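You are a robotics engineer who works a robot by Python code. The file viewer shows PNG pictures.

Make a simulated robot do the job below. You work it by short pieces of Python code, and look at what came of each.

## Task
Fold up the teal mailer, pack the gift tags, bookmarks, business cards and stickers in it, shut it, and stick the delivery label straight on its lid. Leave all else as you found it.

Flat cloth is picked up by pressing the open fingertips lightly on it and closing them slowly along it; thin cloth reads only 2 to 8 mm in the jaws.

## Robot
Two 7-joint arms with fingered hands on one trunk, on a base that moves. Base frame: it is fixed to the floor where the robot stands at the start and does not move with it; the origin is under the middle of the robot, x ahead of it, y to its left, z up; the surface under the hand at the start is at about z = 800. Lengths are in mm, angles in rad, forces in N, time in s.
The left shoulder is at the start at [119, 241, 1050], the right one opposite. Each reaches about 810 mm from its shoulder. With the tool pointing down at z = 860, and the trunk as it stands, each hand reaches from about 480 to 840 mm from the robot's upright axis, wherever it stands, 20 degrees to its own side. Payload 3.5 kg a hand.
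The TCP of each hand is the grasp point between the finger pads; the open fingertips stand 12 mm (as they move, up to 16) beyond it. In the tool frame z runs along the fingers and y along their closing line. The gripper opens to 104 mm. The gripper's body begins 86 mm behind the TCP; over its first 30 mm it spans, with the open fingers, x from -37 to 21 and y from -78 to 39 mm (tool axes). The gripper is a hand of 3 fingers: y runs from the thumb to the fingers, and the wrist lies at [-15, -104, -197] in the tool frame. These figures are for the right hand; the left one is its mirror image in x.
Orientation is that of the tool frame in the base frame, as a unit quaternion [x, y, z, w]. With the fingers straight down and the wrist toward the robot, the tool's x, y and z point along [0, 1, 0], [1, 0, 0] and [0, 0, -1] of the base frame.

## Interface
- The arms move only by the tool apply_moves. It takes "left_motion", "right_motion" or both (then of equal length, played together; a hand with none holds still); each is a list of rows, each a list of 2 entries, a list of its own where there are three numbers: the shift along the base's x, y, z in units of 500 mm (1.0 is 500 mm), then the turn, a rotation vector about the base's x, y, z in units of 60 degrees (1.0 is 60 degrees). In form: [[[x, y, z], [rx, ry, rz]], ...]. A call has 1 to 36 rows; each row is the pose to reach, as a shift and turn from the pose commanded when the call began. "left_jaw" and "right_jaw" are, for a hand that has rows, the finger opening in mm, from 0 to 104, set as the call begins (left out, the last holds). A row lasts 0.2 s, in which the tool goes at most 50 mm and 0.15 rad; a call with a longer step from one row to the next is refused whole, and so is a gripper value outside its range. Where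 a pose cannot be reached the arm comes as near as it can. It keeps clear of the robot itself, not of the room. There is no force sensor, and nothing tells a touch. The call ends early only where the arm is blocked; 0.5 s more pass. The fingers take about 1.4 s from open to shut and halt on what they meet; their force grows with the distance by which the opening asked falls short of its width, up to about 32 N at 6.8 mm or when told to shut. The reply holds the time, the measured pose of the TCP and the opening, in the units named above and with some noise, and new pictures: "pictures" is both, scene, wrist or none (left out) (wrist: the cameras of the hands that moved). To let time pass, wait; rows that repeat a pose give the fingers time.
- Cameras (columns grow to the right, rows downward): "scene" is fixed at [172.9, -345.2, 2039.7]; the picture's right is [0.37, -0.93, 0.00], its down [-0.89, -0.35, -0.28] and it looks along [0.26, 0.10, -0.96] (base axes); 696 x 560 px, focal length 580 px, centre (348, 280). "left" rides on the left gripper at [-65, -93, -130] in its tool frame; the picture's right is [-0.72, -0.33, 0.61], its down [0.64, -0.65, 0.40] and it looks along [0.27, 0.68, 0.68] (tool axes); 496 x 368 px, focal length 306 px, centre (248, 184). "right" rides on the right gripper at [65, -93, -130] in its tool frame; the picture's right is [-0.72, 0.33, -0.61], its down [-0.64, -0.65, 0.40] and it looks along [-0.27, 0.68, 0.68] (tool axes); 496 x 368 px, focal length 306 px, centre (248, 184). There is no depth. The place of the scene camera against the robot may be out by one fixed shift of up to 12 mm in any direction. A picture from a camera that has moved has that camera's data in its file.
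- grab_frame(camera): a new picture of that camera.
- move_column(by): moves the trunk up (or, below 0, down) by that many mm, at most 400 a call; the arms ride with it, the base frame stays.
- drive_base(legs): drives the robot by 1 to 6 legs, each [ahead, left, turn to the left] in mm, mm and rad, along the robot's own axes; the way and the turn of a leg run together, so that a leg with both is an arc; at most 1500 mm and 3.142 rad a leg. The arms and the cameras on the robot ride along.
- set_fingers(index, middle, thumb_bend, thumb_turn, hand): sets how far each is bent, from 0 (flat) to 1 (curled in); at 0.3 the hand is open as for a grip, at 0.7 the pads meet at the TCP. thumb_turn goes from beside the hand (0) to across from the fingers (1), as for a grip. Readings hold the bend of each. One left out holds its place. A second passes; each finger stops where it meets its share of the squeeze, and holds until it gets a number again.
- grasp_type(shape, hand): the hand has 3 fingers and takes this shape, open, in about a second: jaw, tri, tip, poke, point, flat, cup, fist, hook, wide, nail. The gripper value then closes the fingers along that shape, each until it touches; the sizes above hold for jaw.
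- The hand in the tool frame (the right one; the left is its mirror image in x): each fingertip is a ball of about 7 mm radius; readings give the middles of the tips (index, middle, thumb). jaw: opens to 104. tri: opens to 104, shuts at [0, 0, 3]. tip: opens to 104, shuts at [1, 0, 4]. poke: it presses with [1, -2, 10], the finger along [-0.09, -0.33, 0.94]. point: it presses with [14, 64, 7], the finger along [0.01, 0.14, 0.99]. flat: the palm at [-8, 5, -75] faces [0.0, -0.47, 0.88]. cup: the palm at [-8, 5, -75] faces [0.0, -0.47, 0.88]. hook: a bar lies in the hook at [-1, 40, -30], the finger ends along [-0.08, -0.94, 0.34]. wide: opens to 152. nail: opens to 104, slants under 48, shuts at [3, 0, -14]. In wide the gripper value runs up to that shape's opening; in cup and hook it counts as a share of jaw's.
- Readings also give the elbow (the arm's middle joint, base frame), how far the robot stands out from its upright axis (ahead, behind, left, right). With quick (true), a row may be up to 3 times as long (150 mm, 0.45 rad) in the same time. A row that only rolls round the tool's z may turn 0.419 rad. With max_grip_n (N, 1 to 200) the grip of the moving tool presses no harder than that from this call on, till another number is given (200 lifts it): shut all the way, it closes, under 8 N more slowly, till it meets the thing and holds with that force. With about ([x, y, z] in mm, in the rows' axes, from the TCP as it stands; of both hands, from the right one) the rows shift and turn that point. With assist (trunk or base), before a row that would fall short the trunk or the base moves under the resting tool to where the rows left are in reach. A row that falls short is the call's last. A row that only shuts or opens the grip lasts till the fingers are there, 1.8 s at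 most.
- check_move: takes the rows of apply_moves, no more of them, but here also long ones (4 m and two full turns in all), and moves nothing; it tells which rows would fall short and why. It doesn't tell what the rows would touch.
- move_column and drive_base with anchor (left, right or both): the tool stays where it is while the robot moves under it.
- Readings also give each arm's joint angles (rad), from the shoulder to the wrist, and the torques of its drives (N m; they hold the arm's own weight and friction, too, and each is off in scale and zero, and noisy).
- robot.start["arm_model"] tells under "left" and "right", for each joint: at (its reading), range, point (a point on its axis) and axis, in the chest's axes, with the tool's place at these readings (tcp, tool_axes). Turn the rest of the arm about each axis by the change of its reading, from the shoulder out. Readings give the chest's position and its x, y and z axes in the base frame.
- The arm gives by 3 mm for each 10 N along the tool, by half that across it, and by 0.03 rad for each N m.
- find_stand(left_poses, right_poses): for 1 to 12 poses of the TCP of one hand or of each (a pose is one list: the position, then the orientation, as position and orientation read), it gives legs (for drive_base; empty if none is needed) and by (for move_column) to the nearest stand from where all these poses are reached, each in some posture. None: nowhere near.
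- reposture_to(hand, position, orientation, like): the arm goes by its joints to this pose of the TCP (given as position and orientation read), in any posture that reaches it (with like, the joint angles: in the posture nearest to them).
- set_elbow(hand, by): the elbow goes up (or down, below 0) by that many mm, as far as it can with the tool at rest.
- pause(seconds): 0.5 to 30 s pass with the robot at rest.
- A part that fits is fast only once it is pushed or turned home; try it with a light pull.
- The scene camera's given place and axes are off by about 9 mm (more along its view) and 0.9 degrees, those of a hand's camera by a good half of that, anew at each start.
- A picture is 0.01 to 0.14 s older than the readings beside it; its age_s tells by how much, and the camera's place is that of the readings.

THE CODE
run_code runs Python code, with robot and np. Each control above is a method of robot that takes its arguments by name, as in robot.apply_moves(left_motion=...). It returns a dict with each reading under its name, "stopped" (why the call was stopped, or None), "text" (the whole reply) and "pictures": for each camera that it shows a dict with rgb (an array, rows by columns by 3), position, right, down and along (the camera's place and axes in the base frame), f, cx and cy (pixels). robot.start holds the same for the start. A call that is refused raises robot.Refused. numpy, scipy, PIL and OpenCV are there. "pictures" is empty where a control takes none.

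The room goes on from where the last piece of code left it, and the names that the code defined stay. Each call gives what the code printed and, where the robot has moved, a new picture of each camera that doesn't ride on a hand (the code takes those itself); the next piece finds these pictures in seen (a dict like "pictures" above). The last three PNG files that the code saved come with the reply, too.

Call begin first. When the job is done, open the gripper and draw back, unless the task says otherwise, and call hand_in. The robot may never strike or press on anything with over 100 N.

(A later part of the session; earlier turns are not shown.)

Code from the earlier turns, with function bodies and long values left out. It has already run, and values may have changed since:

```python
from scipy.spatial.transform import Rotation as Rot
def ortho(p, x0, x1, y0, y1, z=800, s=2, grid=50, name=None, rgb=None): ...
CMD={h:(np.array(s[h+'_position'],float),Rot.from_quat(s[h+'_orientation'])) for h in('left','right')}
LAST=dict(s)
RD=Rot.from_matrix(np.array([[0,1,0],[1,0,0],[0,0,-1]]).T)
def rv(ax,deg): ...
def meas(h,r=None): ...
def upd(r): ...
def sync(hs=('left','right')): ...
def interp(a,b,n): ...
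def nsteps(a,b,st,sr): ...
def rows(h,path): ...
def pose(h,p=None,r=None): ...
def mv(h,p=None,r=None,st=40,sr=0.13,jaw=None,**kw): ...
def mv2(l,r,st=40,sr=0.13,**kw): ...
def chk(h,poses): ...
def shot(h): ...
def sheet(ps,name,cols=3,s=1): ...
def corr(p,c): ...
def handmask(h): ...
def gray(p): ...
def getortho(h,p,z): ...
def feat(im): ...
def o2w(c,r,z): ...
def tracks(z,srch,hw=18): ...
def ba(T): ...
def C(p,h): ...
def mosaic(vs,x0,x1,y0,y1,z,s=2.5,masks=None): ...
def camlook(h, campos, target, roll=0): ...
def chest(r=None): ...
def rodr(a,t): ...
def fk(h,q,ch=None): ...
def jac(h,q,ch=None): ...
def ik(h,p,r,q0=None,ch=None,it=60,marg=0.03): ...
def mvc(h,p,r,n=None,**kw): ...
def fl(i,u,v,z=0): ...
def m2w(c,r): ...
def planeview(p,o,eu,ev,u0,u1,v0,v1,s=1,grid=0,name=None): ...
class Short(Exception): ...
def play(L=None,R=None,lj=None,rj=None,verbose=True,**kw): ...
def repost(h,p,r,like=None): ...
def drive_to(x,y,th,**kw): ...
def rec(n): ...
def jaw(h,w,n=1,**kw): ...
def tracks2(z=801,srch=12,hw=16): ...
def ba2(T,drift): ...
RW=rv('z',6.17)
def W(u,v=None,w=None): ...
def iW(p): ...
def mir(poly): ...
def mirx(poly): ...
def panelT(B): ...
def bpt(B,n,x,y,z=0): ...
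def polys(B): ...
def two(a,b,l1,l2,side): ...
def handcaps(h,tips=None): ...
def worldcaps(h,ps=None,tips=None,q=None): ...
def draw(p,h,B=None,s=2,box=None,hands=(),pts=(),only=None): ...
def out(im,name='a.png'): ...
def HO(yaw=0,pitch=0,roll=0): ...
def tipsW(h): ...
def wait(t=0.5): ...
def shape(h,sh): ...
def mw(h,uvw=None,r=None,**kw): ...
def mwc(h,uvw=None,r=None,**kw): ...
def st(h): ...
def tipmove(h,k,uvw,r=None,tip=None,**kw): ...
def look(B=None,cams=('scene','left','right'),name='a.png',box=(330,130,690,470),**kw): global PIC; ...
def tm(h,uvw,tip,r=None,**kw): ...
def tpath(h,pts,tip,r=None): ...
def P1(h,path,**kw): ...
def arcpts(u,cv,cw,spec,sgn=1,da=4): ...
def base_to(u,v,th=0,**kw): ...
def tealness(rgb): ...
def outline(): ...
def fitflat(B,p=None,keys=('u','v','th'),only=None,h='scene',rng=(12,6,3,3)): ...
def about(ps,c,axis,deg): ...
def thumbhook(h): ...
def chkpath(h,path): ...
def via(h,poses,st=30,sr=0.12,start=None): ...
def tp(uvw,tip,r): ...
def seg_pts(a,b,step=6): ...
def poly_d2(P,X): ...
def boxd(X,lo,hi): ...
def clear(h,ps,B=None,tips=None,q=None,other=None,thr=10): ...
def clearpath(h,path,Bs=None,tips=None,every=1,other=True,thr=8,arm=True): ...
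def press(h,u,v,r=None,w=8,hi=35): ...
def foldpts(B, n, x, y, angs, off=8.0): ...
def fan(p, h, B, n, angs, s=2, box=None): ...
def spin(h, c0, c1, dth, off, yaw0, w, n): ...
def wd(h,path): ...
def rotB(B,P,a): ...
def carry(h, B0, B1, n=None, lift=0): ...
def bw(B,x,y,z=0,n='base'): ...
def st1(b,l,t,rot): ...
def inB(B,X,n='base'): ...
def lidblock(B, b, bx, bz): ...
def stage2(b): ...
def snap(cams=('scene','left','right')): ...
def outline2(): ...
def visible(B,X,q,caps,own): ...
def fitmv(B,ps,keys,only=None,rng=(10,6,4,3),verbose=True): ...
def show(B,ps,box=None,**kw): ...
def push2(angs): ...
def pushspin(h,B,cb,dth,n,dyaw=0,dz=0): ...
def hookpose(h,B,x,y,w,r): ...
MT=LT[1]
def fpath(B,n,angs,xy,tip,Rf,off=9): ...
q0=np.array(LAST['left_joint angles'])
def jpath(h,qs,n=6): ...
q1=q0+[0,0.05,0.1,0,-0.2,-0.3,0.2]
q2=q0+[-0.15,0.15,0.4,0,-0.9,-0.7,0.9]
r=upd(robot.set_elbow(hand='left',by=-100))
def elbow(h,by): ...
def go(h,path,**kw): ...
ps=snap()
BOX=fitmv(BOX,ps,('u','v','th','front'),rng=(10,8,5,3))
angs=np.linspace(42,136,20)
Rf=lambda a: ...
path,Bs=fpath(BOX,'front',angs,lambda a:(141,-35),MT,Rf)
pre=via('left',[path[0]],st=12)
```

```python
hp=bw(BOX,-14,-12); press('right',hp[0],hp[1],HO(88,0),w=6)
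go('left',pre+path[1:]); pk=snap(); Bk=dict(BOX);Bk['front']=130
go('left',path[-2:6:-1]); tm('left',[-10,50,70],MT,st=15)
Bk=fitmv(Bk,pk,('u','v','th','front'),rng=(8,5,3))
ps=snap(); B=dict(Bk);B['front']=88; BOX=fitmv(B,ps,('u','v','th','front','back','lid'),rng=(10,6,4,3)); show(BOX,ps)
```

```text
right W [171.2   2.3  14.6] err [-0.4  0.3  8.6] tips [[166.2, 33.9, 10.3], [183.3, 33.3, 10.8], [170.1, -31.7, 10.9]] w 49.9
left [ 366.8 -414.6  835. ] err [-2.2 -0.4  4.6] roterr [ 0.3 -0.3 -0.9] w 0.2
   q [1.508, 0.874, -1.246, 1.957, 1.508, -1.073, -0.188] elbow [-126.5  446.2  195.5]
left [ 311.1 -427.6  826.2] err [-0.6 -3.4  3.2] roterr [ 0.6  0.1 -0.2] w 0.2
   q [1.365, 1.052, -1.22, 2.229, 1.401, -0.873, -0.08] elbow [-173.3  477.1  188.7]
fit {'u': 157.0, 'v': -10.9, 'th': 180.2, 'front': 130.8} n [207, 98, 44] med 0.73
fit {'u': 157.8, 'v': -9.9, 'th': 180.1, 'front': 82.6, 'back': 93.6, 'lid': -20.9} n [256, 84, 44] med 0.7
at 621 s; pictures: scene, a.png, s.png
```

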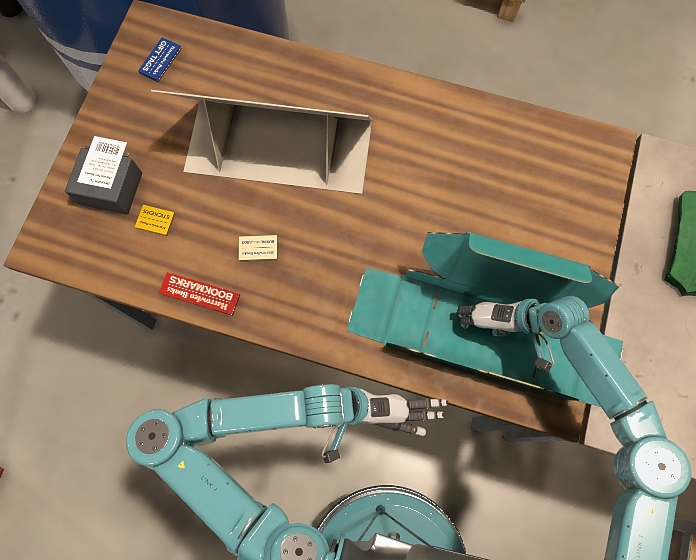

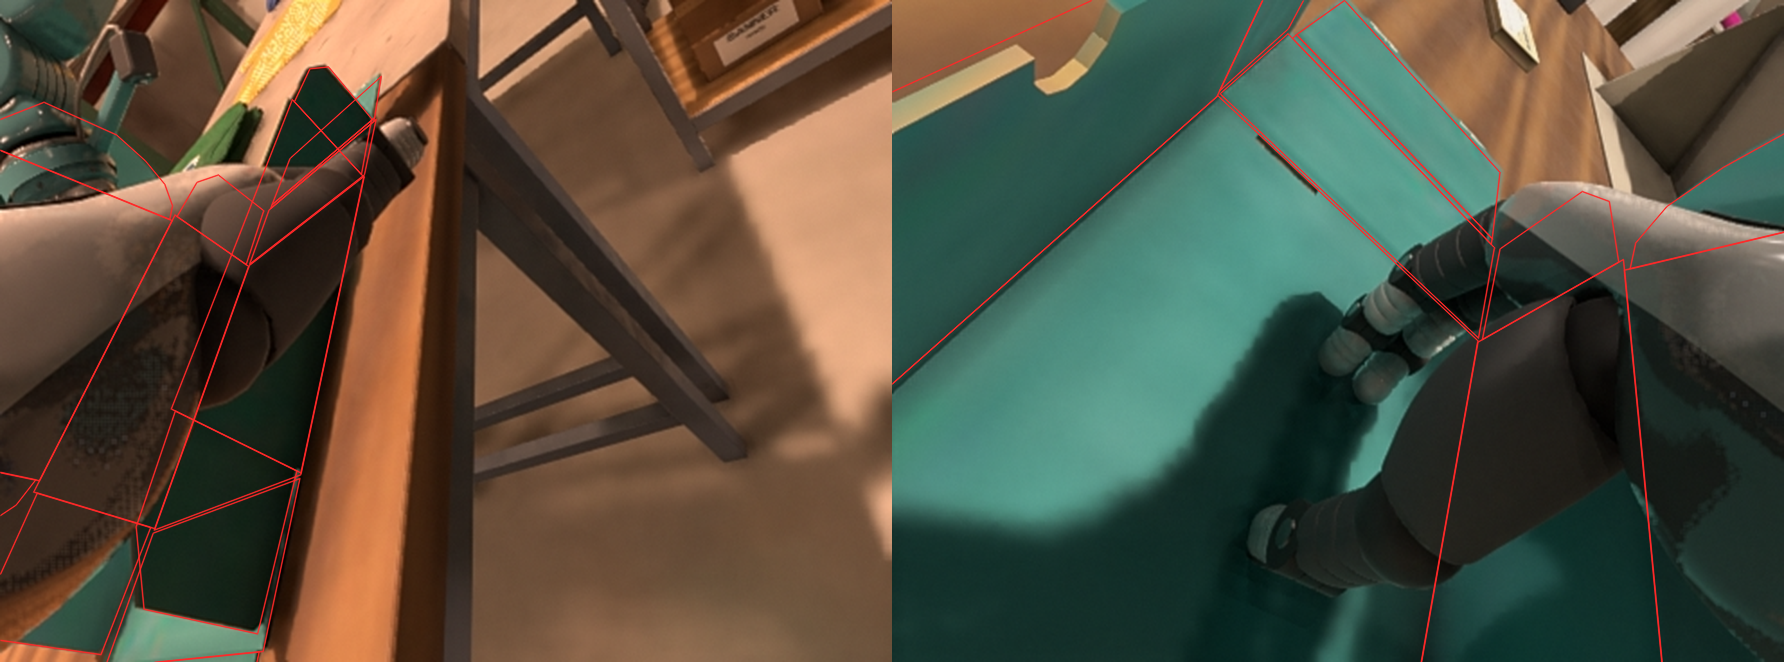

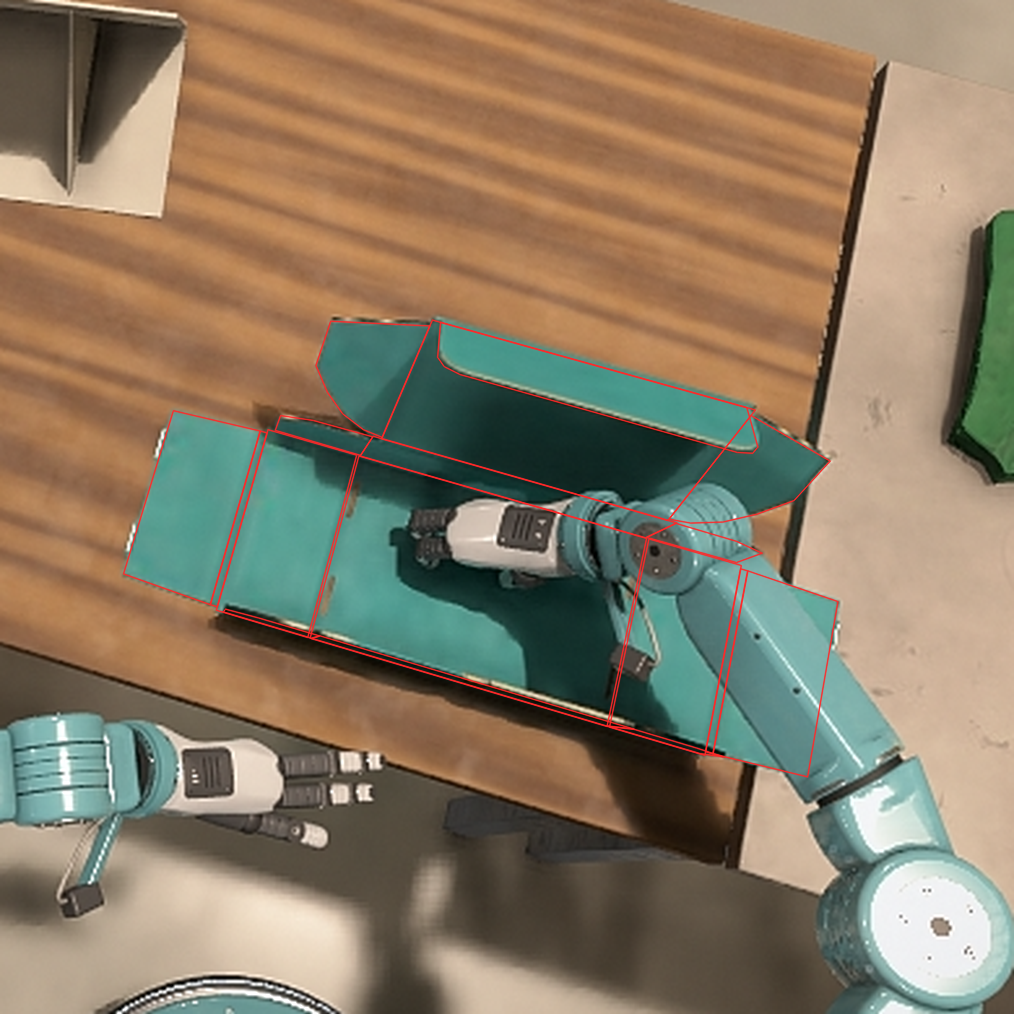

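```python
sheet([fan(ps[2],'right',BOX,'front',[82,86,90,94],3,(0,0,250,180)),fan(ps[1],'left',BOX,'eFL',[0],3,(100,0,350,180))],'a.png',2)
for a in (86,90):
    B=dict(BOX);B['front']=a; fitmv(B,ps,('front',),only=('front','eFL','eFR'),rng=(4,3,2))
out(fan(ps[0],'scene',BOX,'front',[82,86,90,94],6,(380,320,600,420)),'b.png')
```

```text
fit {'front': 83.8} n [80, 44, 4] med 0.75
fit {'front': 85.8} n [80, 44, 7] med 0.92
at 621 s; pictures: a.png, b.png
```

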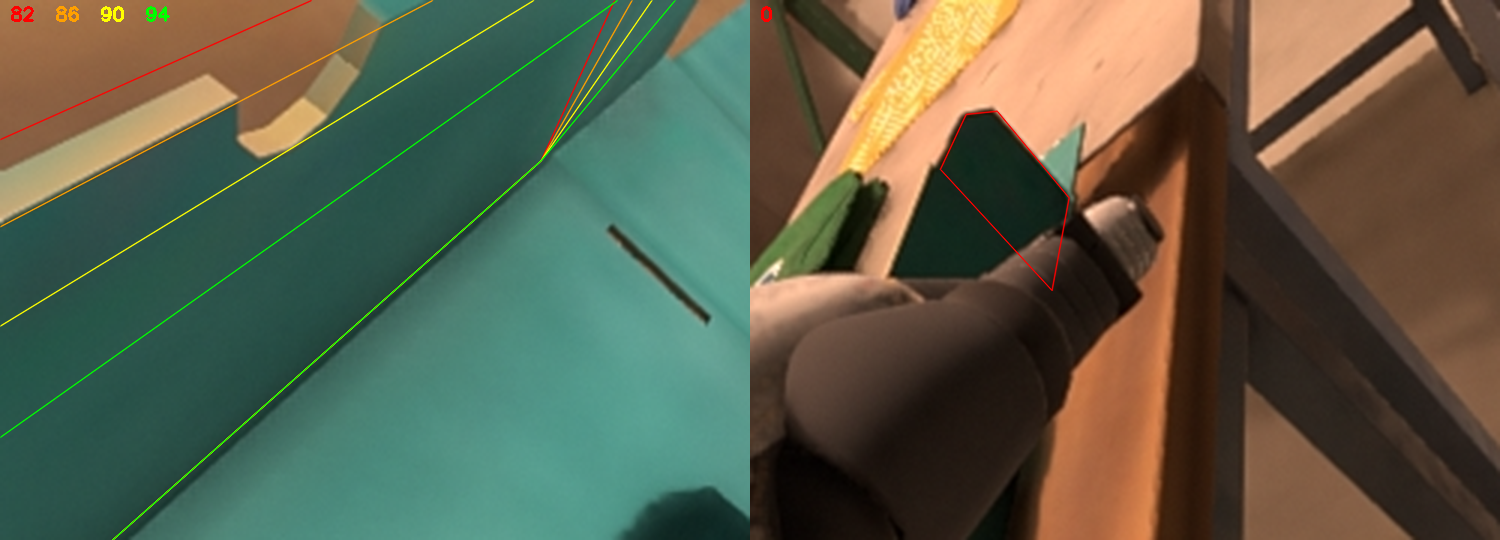

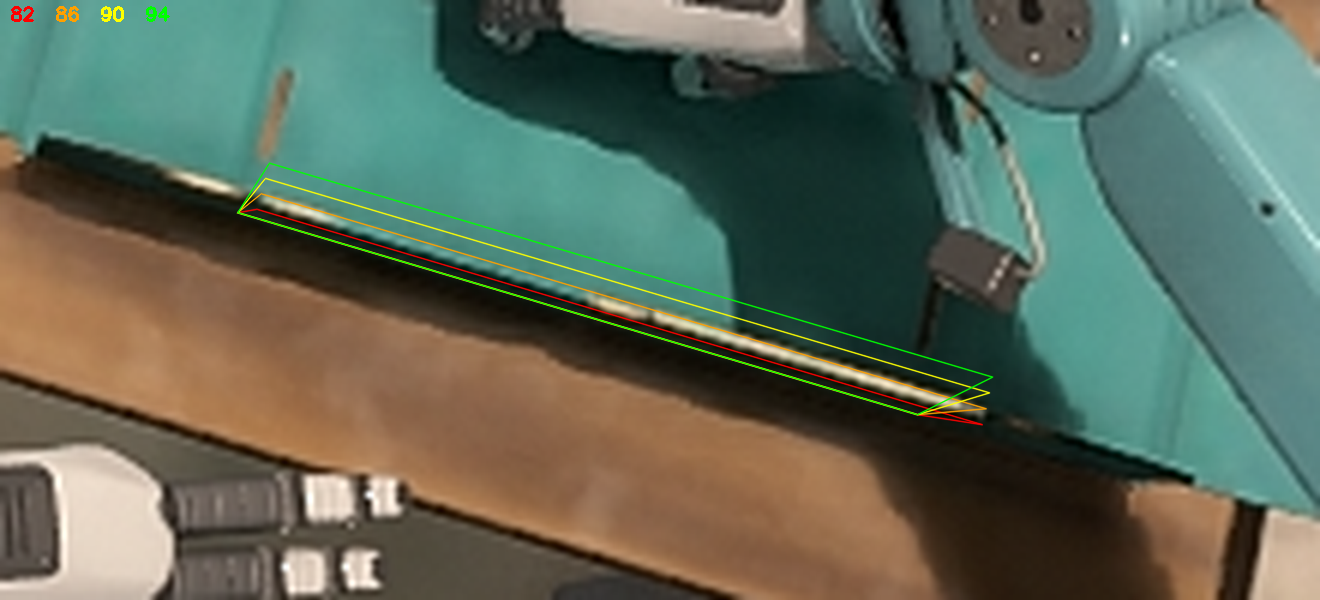

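```python
BOX['front']=85
angs=np.linspace(76,142,14)
path,Bs=fpath(BOX,'front',angs,lambda a:(141,-35),MT,Rf)
go('left',via('left',[path[0]],st=15)+path[1:]); wait(0.5)
go('left',path[-2::-1]); tm('left',[0,50,75],MT,st=15)
ps=snap(); BOX['front']=90; BOX=fitmv(BOX,ps,('u','v','th','front','back','lid'),rng=(6,4,3))
out(fan(ps[2],'right',BOX,'front',[86,90,94,98],3,(0,0,350,220)),'a.png')
```

```text
left [ 372.8 -415.4  827.4] err [-1.1 -2.   1.2] roterr [-0.2 -0.3 -0.5] w 0.2
   q [1.482, 0.859, -1.234, 1.925, 1.496, -1.066, -0.206] elbow [-127.6  442.6  193.4]
left [ 310.7 -423.8  825.4] err [-0.6  0.3  2.8] roterr [ 0.5  0.  -0.1] w 0.2
   q [1.363, 1.059, -1.227, 2.222, 1.407, -0.86, -0.096] elbow [-174.4  484.   188.6]
fit {'u': 157.3, 'v': -10.3, 'th': 180.0, 'front': 95.1, 'back': 93.5, 'lid': -20.9} n [253, 82, 68] med 0.61
at 630 s; pictures: scene, a.png
```

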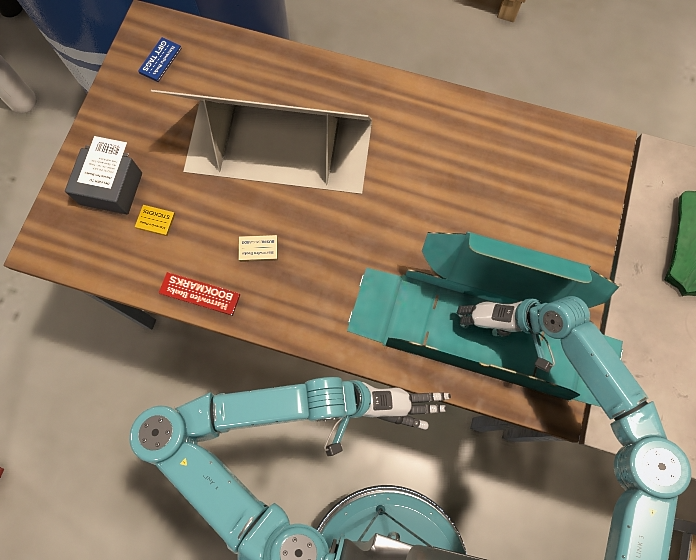

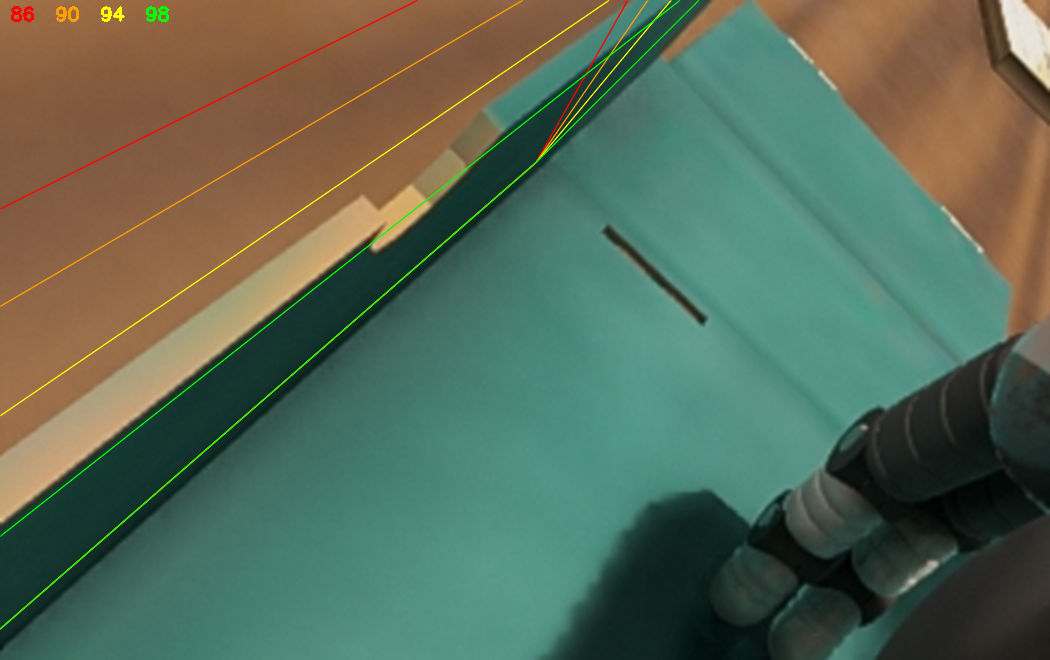

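```python
BOX['front']=96
hp=bw(BOX,0,15); press('right',hp[0],hp[1],HO(85,0),w=7)
tm('left',[0,200,110],MT,HO(-75,-12)); shape('left','point'); wait(); PT=np.array(LAST['left_fingertips'][0]); print(LAST['left_fingertips'])
def earpath(B,n,angs,tip,yaws,pitch=-15,r=57,z=24):
    sx=1 if n[1]=='F' else -1; sy=1 if n[2]=='L' else -1; o=[];Bs=[]
    for a in angs:
        B2=dict(B);B2[n]=a; wall='front' if sx>0 else 'back'; B3=dict(B2);B3[wall]=min(91,B[wall])
        r_=HO(np.interp(a,[0,130],yaws)+B['th']-180,pitch)
        o.append((bpt(B3,n,sx*(81+z),sy*(123+r),-9)-r_.apply(tip),r_));B2[wall]=B3[wall];Bs.append(B2)
    return o,Bs
angs=np.arange(-14,131,8.)
pF,BsF=earpath(BOX,'eFR',angs,PT,[-72,-88]); preF=via('left',[(pF[0][0]+RW.apply([-10,25,40]),pF[0][1]),pF[0]],st=20)
print(wd('left',preF+pF),chkpath('left',preF+pF)); clearpath('left',preF,BOX,thr=12); clearpath('left',pF,BsF,thr=12)
B=dict(BOX);B['eFR']=85;B['front']=92
pB,BsB=earpath(B,'eBR',angs,PT,[-92,-78]); print(wd('left',pB)); clearpath('left',pB,BsB,thr=12);
```

```text
right W [156.  -23.6  15.2] err [-1.3  1.7  8.2] tips [[152.7, 7.5, 11.1], [170.1, 5.6, 12.6], [151.7, -57.3, 12.4]] w 50.2
[[-13.2, 58.8, 3.4], [10.4, -7.8, -57.3], [-18.3, 32.3, -27.5]]
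(350, 494) True
left clear: {}
left clear: {'f0-eFR': (-0.4, 0), 'f0tip-eFR': (0.5, 0)}
(518, 651)
left clear: {'f0-eBR': (-0.6, 0), 'f0tip-eBR': (0.3, 0), 'thtip-eBR': (5.9, 0)}
at 636 s; pictures: scene
```

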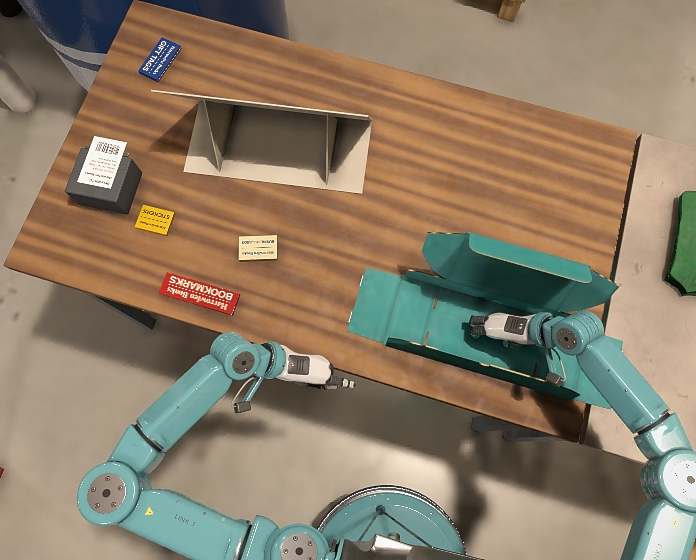

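```python
ps=snap()
show(BOX,ps)
print(st('left'),st('right'))
print(len(preF),len(pF), iW(preF[0][0]), iW(pF[0][0]), iW(pF[-1][0]))
```

```text
left W [-34.3 291.8  71.4] err [ 2.3 -2.   2.4] tips [[-31.7, 232.1, 80.1], [-29.4, 313.2, 125.9], [-45.1, 261.9, 104.9]] w 0.2
right W [156.  -24.3  14.9] err [-1.3  1.   7.9] tips [[153.6, 8.4, 9.9], [170.2, 7.1, 10.9], [154.1, -57.7, 11.8]] w 49.6
None None
8 19 [-21.5 285.   66. ] [ 48.9 224.8  14. ] [137.3 141.1  12.7]
at 636 s; pictures: a.png, s.png
```

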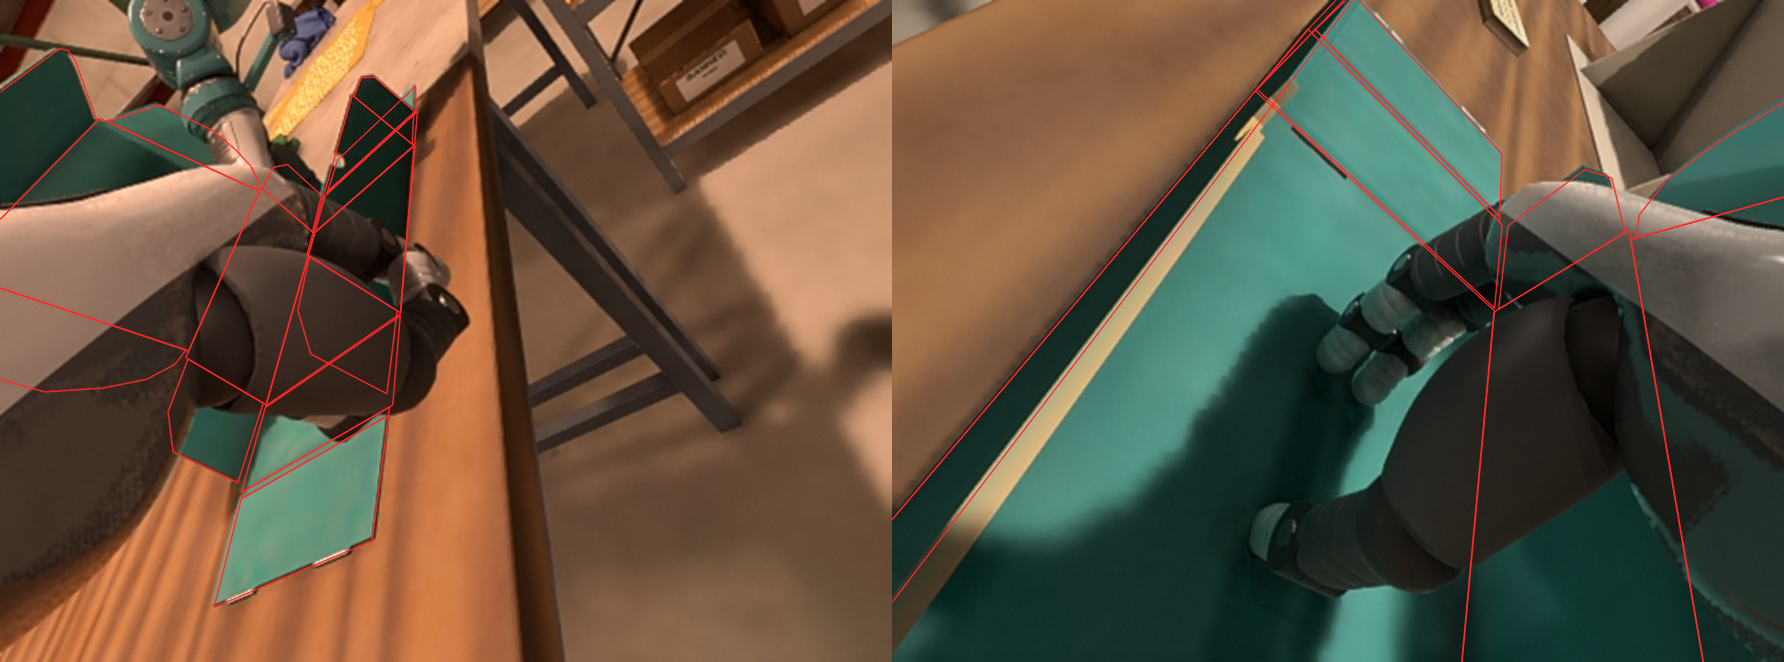

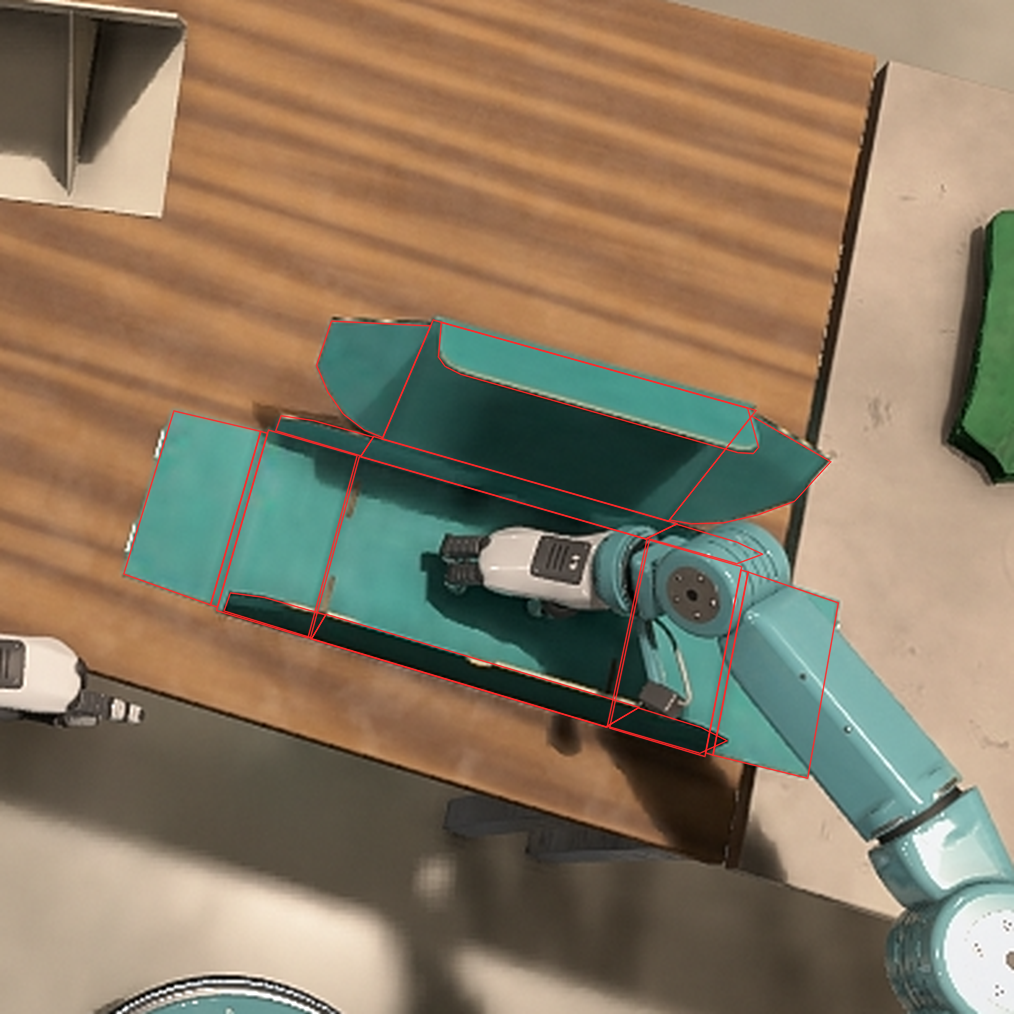

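```python
print([round(b['eFR']) for b in BsF])
go('left',preF+pF[:11])
ps=snap()
B=dict(BsF[10]);B=fitmv(B,ps,('u','v','th','front','eFR','back','lid'))
show(B,ps);st('left')
```

```text
[-14, -6, 2, 10, 18, 26, 34, 42, 50, 58, 66, 74, 82, 90, 98, 106, 114, 122, 130]
left [ 424.3 -324.5  814.2] err [-0.2 -0.7  1.5] roterr [ 0.1  0.  -0.2] w 95.9
   q [1.4, 0.911, -1.173, 1.421, 2.103, -1.093, -1.145] elbow [-144.3  452.2  185.4]
fit {'u': 157.8, 'v': -10.7, 'th': 180.2, 'front': 92.1, 'eFR': 71.1, 'back': 93.0, 'lid': -20.0} n [250, 126, 56] med 0.54
left W [128.  202.5  14.2] err [-0.2 -0.7  1.5] tips [[125.2, 140.5, 32.6], [134.5, 226.2, 67.6], [114.0, 175.6, 49.1]] w 95.9
at 640 s; pictures: scene, a.png, s.png
```

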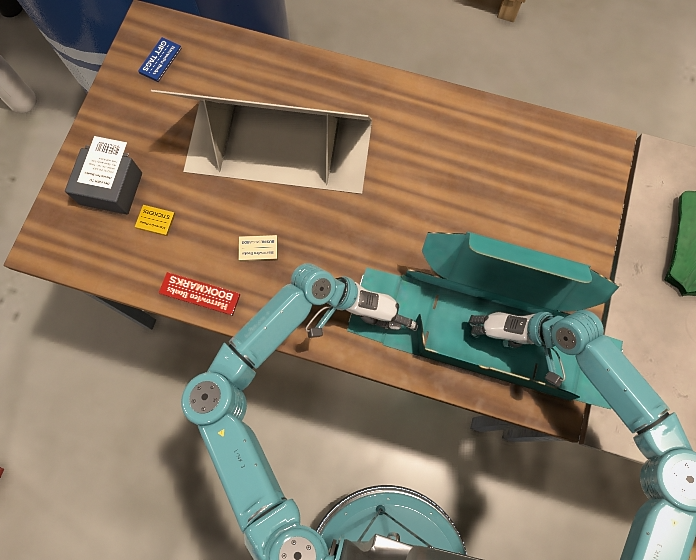

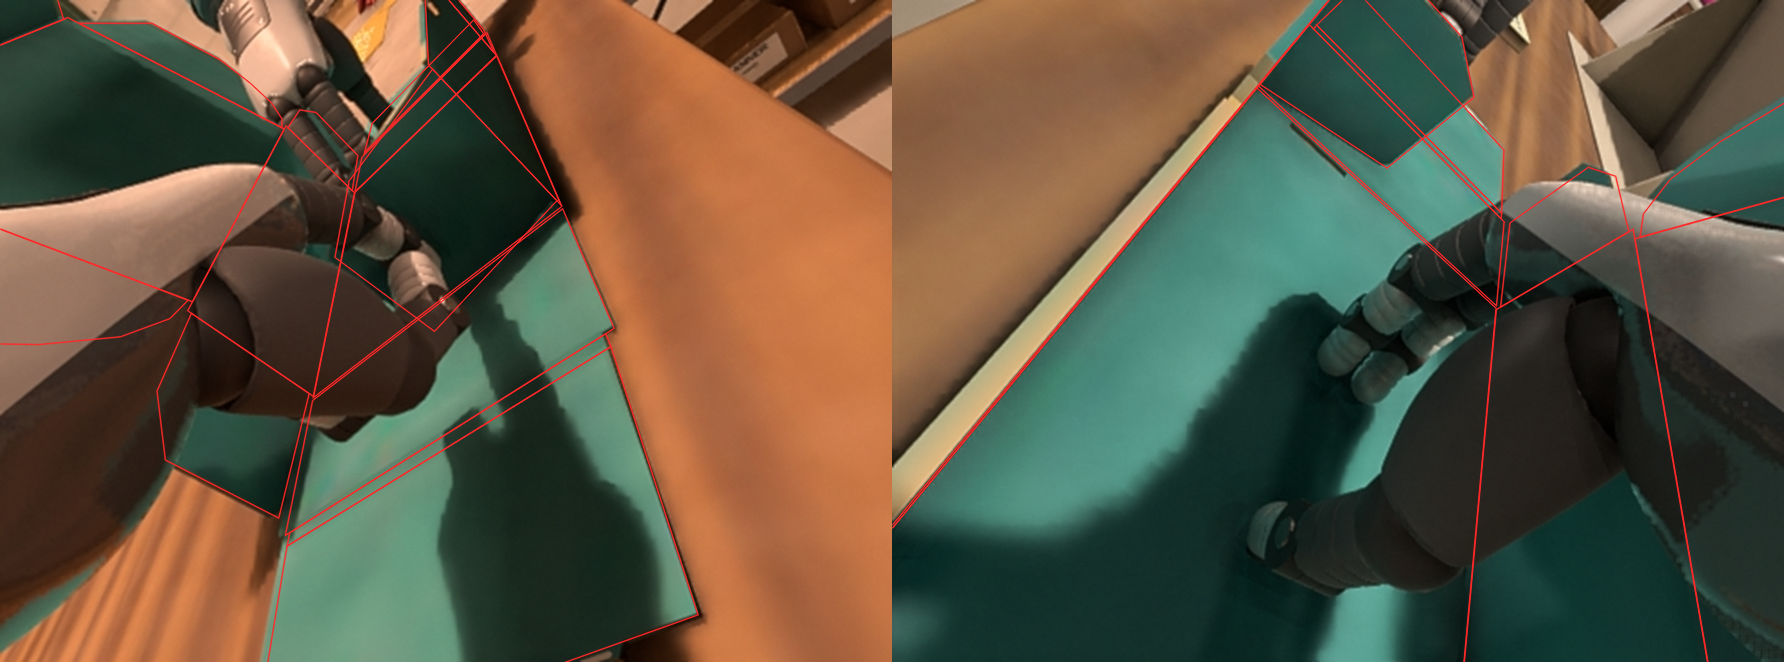

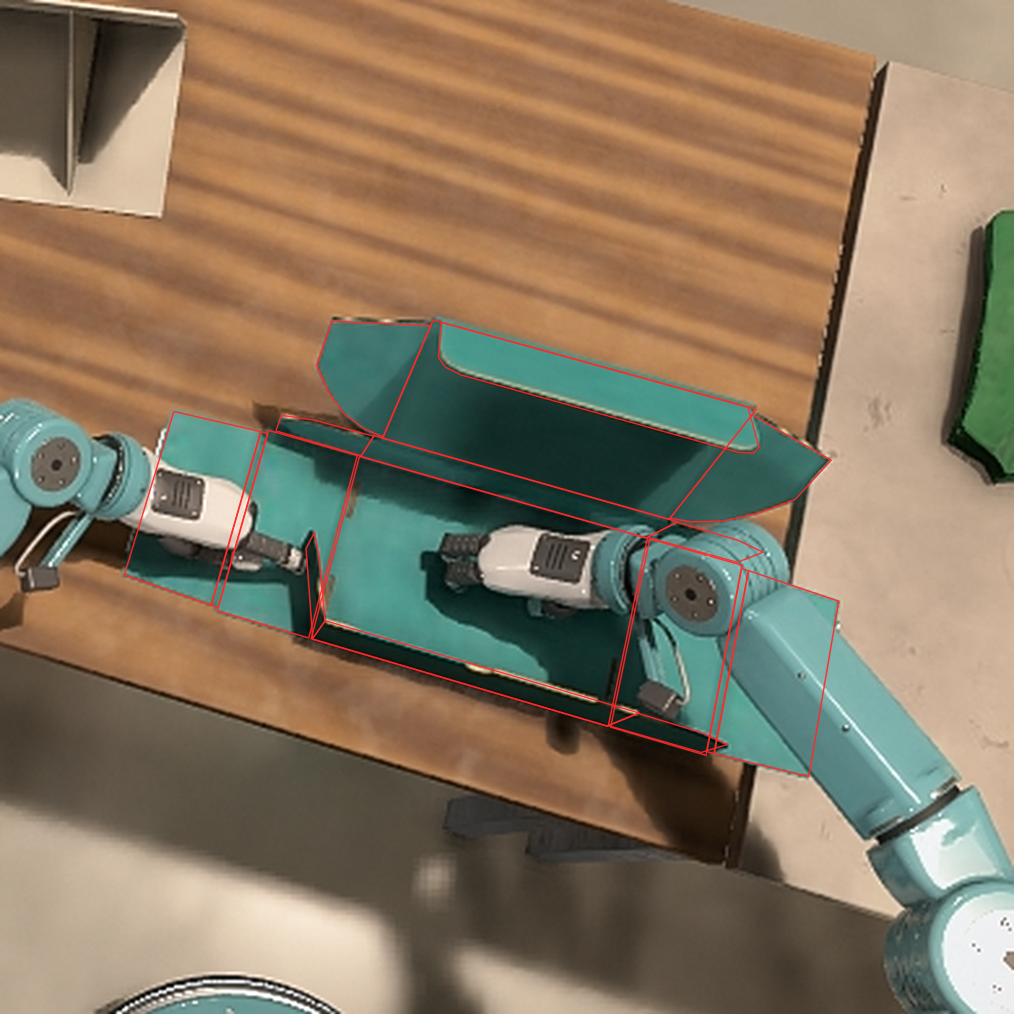

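```python
go('left',pF[11:18])
ps=snap()
B=dict(B);B['eFR']=127;B=fitmv(B,ps,('u','v','th','front','eFR','back','lid'))
sheet([draw(p,p['cam'],B,1.8) for p in ps[1:]],'b.png',2)
go('left',pF[8:17][::-1])
ps=snap()
B=dict(B);B['eFR']=86;B=fitmv(B,ps,('u','v','th','front','eFR','back','lid'))
show(B,ps);st('left')
```

```text
left [ 443.5 -376.3  813.6] err [1.5 0.7 1. ] roterr [ 0.4 -0.1  0.1] w 0.0
   q [1.44, 0.735, -1.178, 1.304, 2.066, -1.161, -1.173] elbow [-110.8  413.   177.9]
fit {'u': 156.7, 'v': -11.4, 'th': 180.2, 'front': 91.1, 'eFR': 120.8, 'back': 92.5, 'lid': -19.9} n [237, 141, 51] med 0.58
left [ 412.  -313.7  814. ] err [ 1.3 -0.7  1.1] roterr [0.2 0.  0.3] w 0.0
   q [1.37, 0.984, -1.161, 1.506, 2.1, -1.049, -1.11] elbow [-158.5  465.8  187.4]
fit {'u': 156.7, 'v': -10.8, 'th': 180.0, 'front': 90.3, 'eFR': 85.3, 'back': 93.7, 'lid': -21.4} n [250, 114, 51] med 0.63
left W [116.9 214.6  14. ] err [ 1.3 -0.8  1.1] tips [[115.4, 152.3, 30.4], [122.4, 238.4, 67.4], [104.1, 187.0, 48.8]] w 0.0
at 645 s; pictures: scene, b.png, a.png, s.png
```

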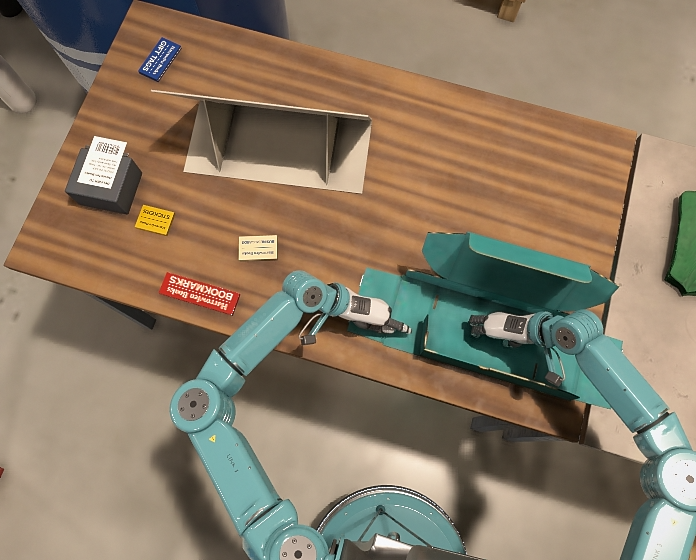

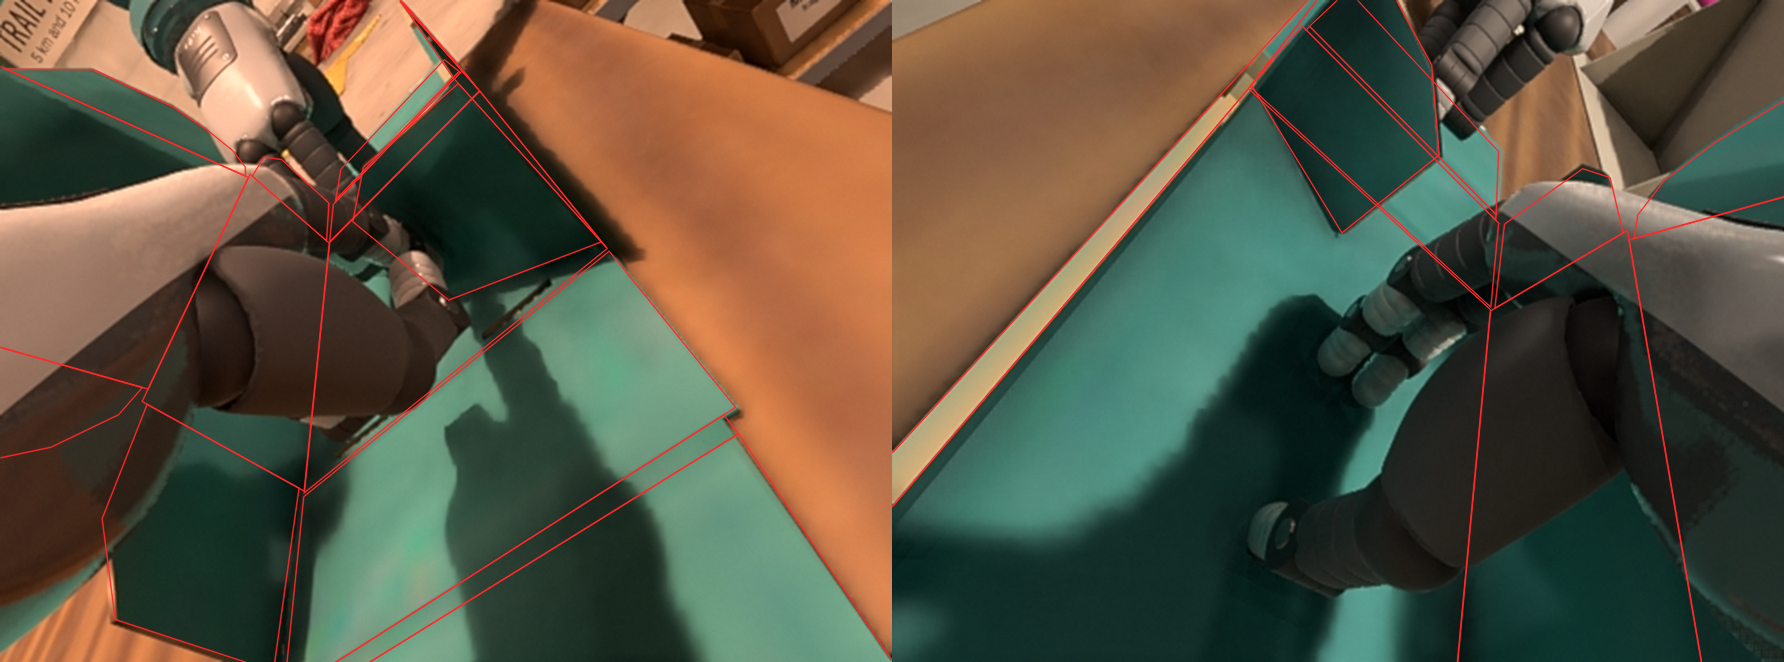

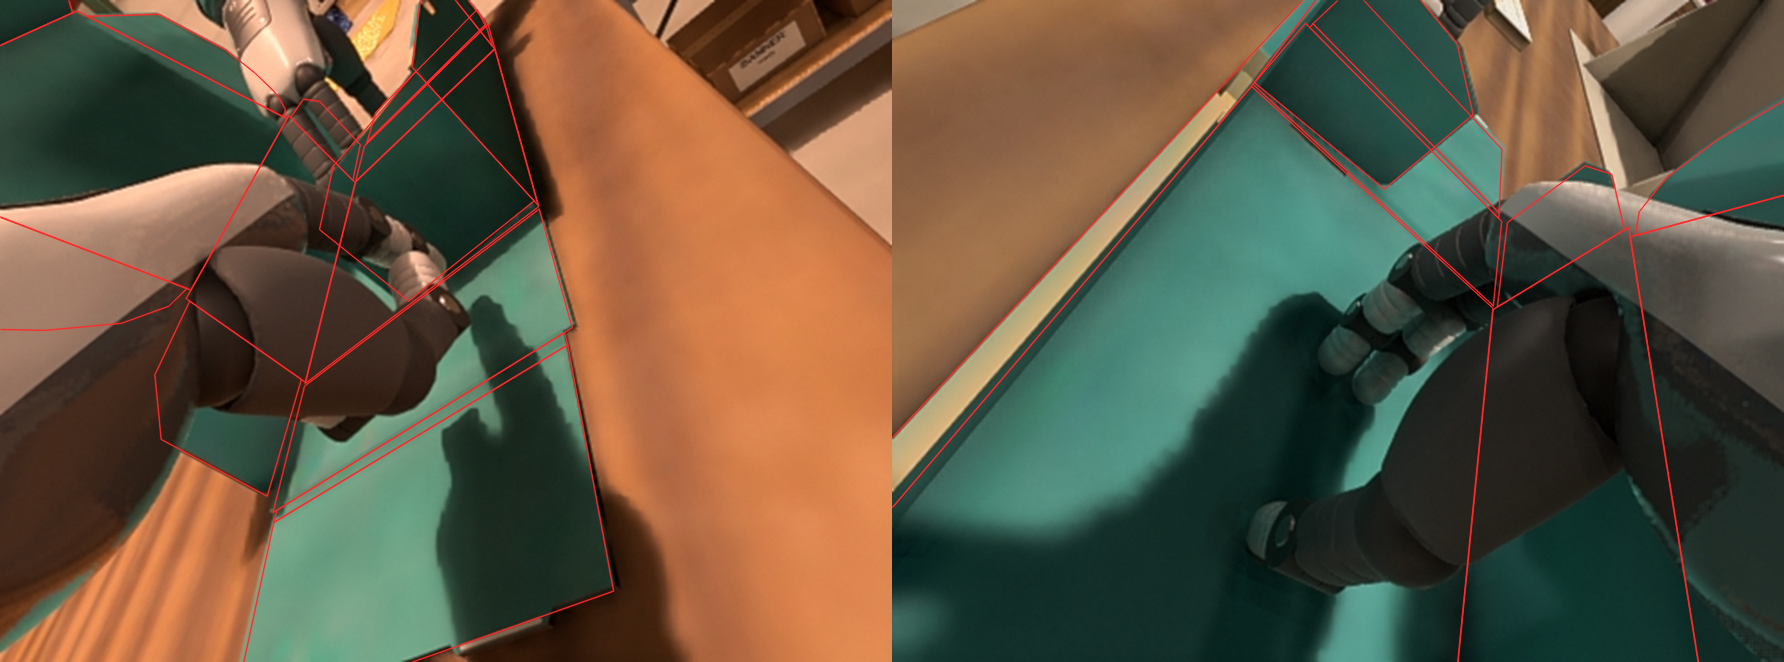

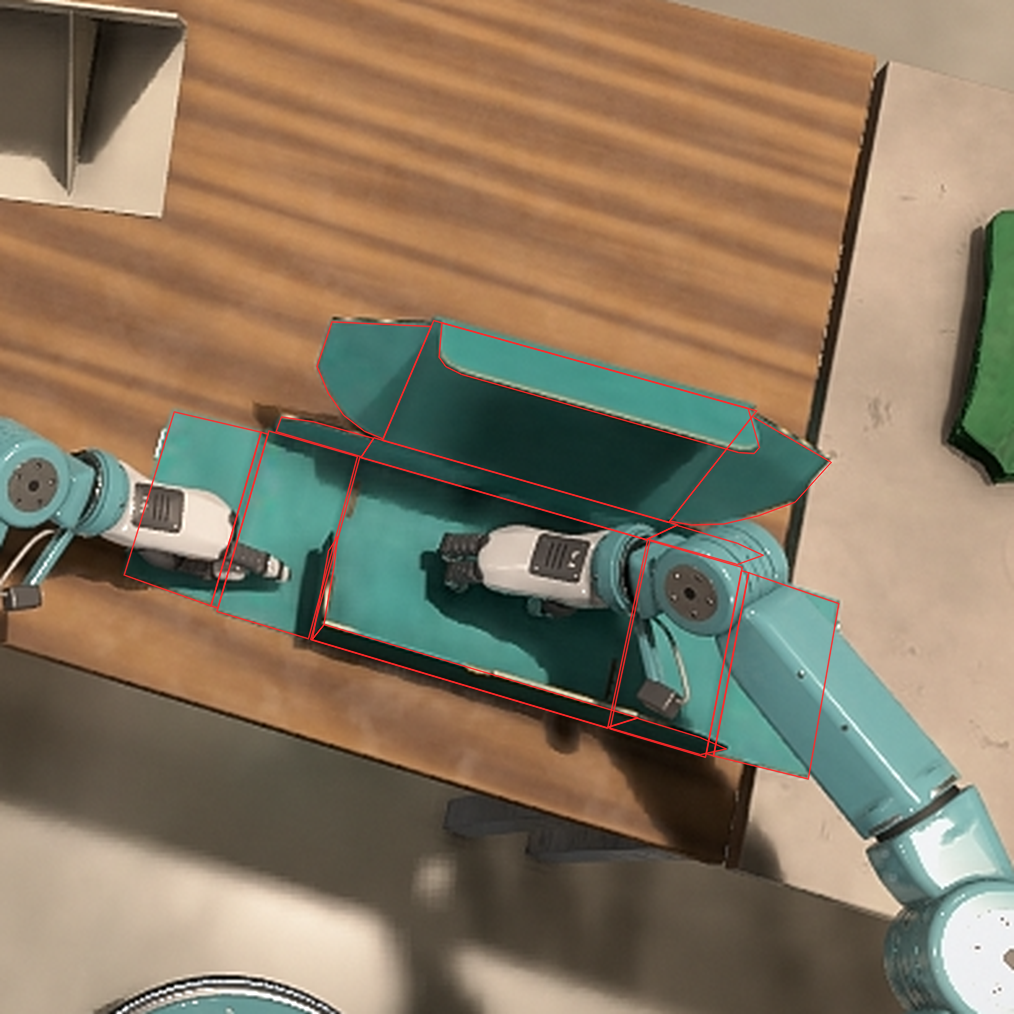

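```python
BOX=dict(B)
PTR=np.array([13.2,58.8,3.4])
for du in (70,100,130):
    Bx=dict(BOX);Bx['u']-=du
    for h,n,tip,yaws in (('left','eBR',PT,[-92,-78]),('left','eBR',PT,[-100,-85]),('right','eBL',PTR,[92,78]),('right','eFL',PTR,[75,85])):
        p,Bs=earpath(Bx,n,np.arange(-14,123,8),tip,yaws)
        print(du,h,n,yaws,wd(h,p))
print([np.degrees((RW.inv()*p[1]*RD.inv()).as_euler('ZYX')).round(0) for p in (pF[0],pF[-1])])
```

```text
70 left eBR [-92, -78] (449, 583)
70 left eBR [-100, -85] (474, 609)
70 right eBL [92, 78] (451, 585)
70 right eFL [75, 85] (337, 420)
100 left eBR [-92, -78] (420, 554)
100 left eBR [-100, -85] (445, 580)
100 right eBL [92, 78] (422, 557)
100 right eFL [75, 85] (312, 391)
130 left eBR [-92, -78] (391, 525)
130 left eBR [-100, -85] (416, 551)
130 right eBL [92, 78] (393, 528)
130 right eFL [75, 85] (287, 363)
[array([-72., -15.,   0.]), array([-88., -15.,   0.])]
at 645 s; pictures: none, as the robot has not moved
```

```python
c=iW(CMD['right'][0]); mw('right',[c[0],c[1],45],st=12,verbose=False)
c=iW(CMD['left'][0]); mw('left',[c[0]+20,c[1]+30,110],HO(-85,-15),verbose=False)
base_to(-330,-8,anchor='both')
sync(); st('left');st('right');print(LAST['left_joint angles'],LAST['right_joint angles'])
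```

```text
drive None [-10.3, -585.9, 0.111] [545.0, 240.0, 592.0, 435.0]
base W [-332.2  -10.7    0. ] 0.18983152595213765
left W [138.9 245.7 111.2] err [0. 0. 0.] tips [[130.1, 184.0, 127.3], [147.2, 268.5, 164.7], [123.0, 219.7, 145.9]] w 0.0
right W [160.  -23.8  43.4] err [0. 0. 0.] tips [[156.8, 8.3, 39.2], [173.4, 7.2, 39.0], [157.5, -55.8, 40.9]] w 50.6
[1.475, 1.3, -1.091, 1.866, 2.262, -1.196, -1.03] [2.023, 0.527, -1.866, 1.826, 1.88, -0.716, -0.333]
at 651 s; pictures: scene
```

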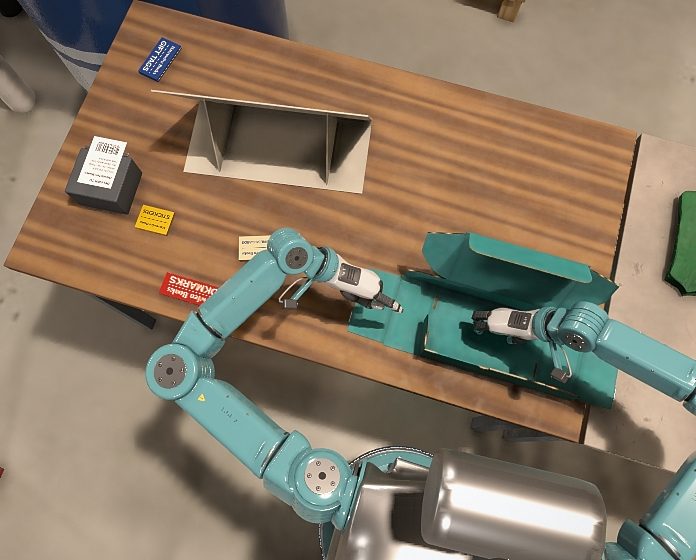

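```python
press('right',157,-25,HO(85,0),w=7)
angs=np.arange(-14,123,8)
pB,BsB=earpath(BOX,'eBR',angs,PT,[-92,-78])
p0=pB[0]
t0=iW(p0[0]+p0[1].apply(PT));print(t0)
preB=via('left',[tp([t0[0]-30,t0[1]+75,100],PT,p0[1]),tp([t0[0],t0[1]+50,t0[2]+15],PT,p0[1]),tp([t0[0],t0[1]+25,t0[2]],PT,p0[1]),p0])
clearpath('left',preB,BOX);clearpath('left',pB,BsB);print(wd('left',preB+pB),chkpath('left',preB+pB))
```

```text
right W [156.7 -23.6  13.8] err [-0.3  1.4  6.8] tips [[153.5, 8.6, 9.7], [170.1, 7.5, 9.5], [153.1, -56.7, 10.9]] w 50.9
[259.8 165.4  25.9]
left clear: {}
left clear: {'f0tip-eBR': (-2.3, 9), 'f0-eBR': (0.9, 0), 'thtip-eBR': (5.9, 0)}
(402, 550) True
at 653 s; pictures: scene
```

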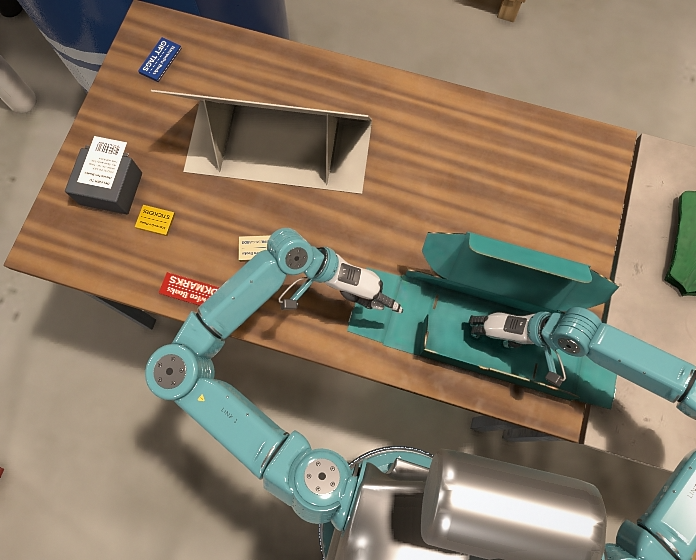

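```python
go('left',preB)
go('left',pB[1:10])
ps=snap()
B=dict(BsB[9]);B=fitmv(B,ps,('u','v','th','front','eFR','eBR','back','lid'))
show(B,ps);st('left')
```

```text
left [ 566.3 -289.1  815.9] err [-1.9 -0.3  1.9] roterr [ 0.1  0.1 -0. ] w 0.0
   q [1.464, 0.709, -1.122, 0.993, 2.126, -1.435, -1.449] elbow [ 17.5 405.3 185.5]
left [ 494.3 -312.4  814.9] err [-3.5 -1.9  2.1] roterr [-0.3 -0.2 -0.1] w 95.8
   q [1.328, 1.019, -1.127, 1.593, 2.131, -1.119, -1.182] elbow [-53.1 474.9 184.4]
fit {'u': 157.2, 'v': -10.7, 'th': 180.2, 'front': 90.7, 'eFR': 85.1, 'eBR': 65.2, 'back': 90.8, 'lid': -20.6} n [280, 133, 55] med 0.6
left W [198.9 207.   14.9] err [-3.6 -1.5  2.1] tips [[189.5, 147.0, 31.1], [207.5, 230.4, 68.1], [182.3, 181.9, 49.9]] w 95.8
at 658 s; pictures: scene, a.png, s.png
```

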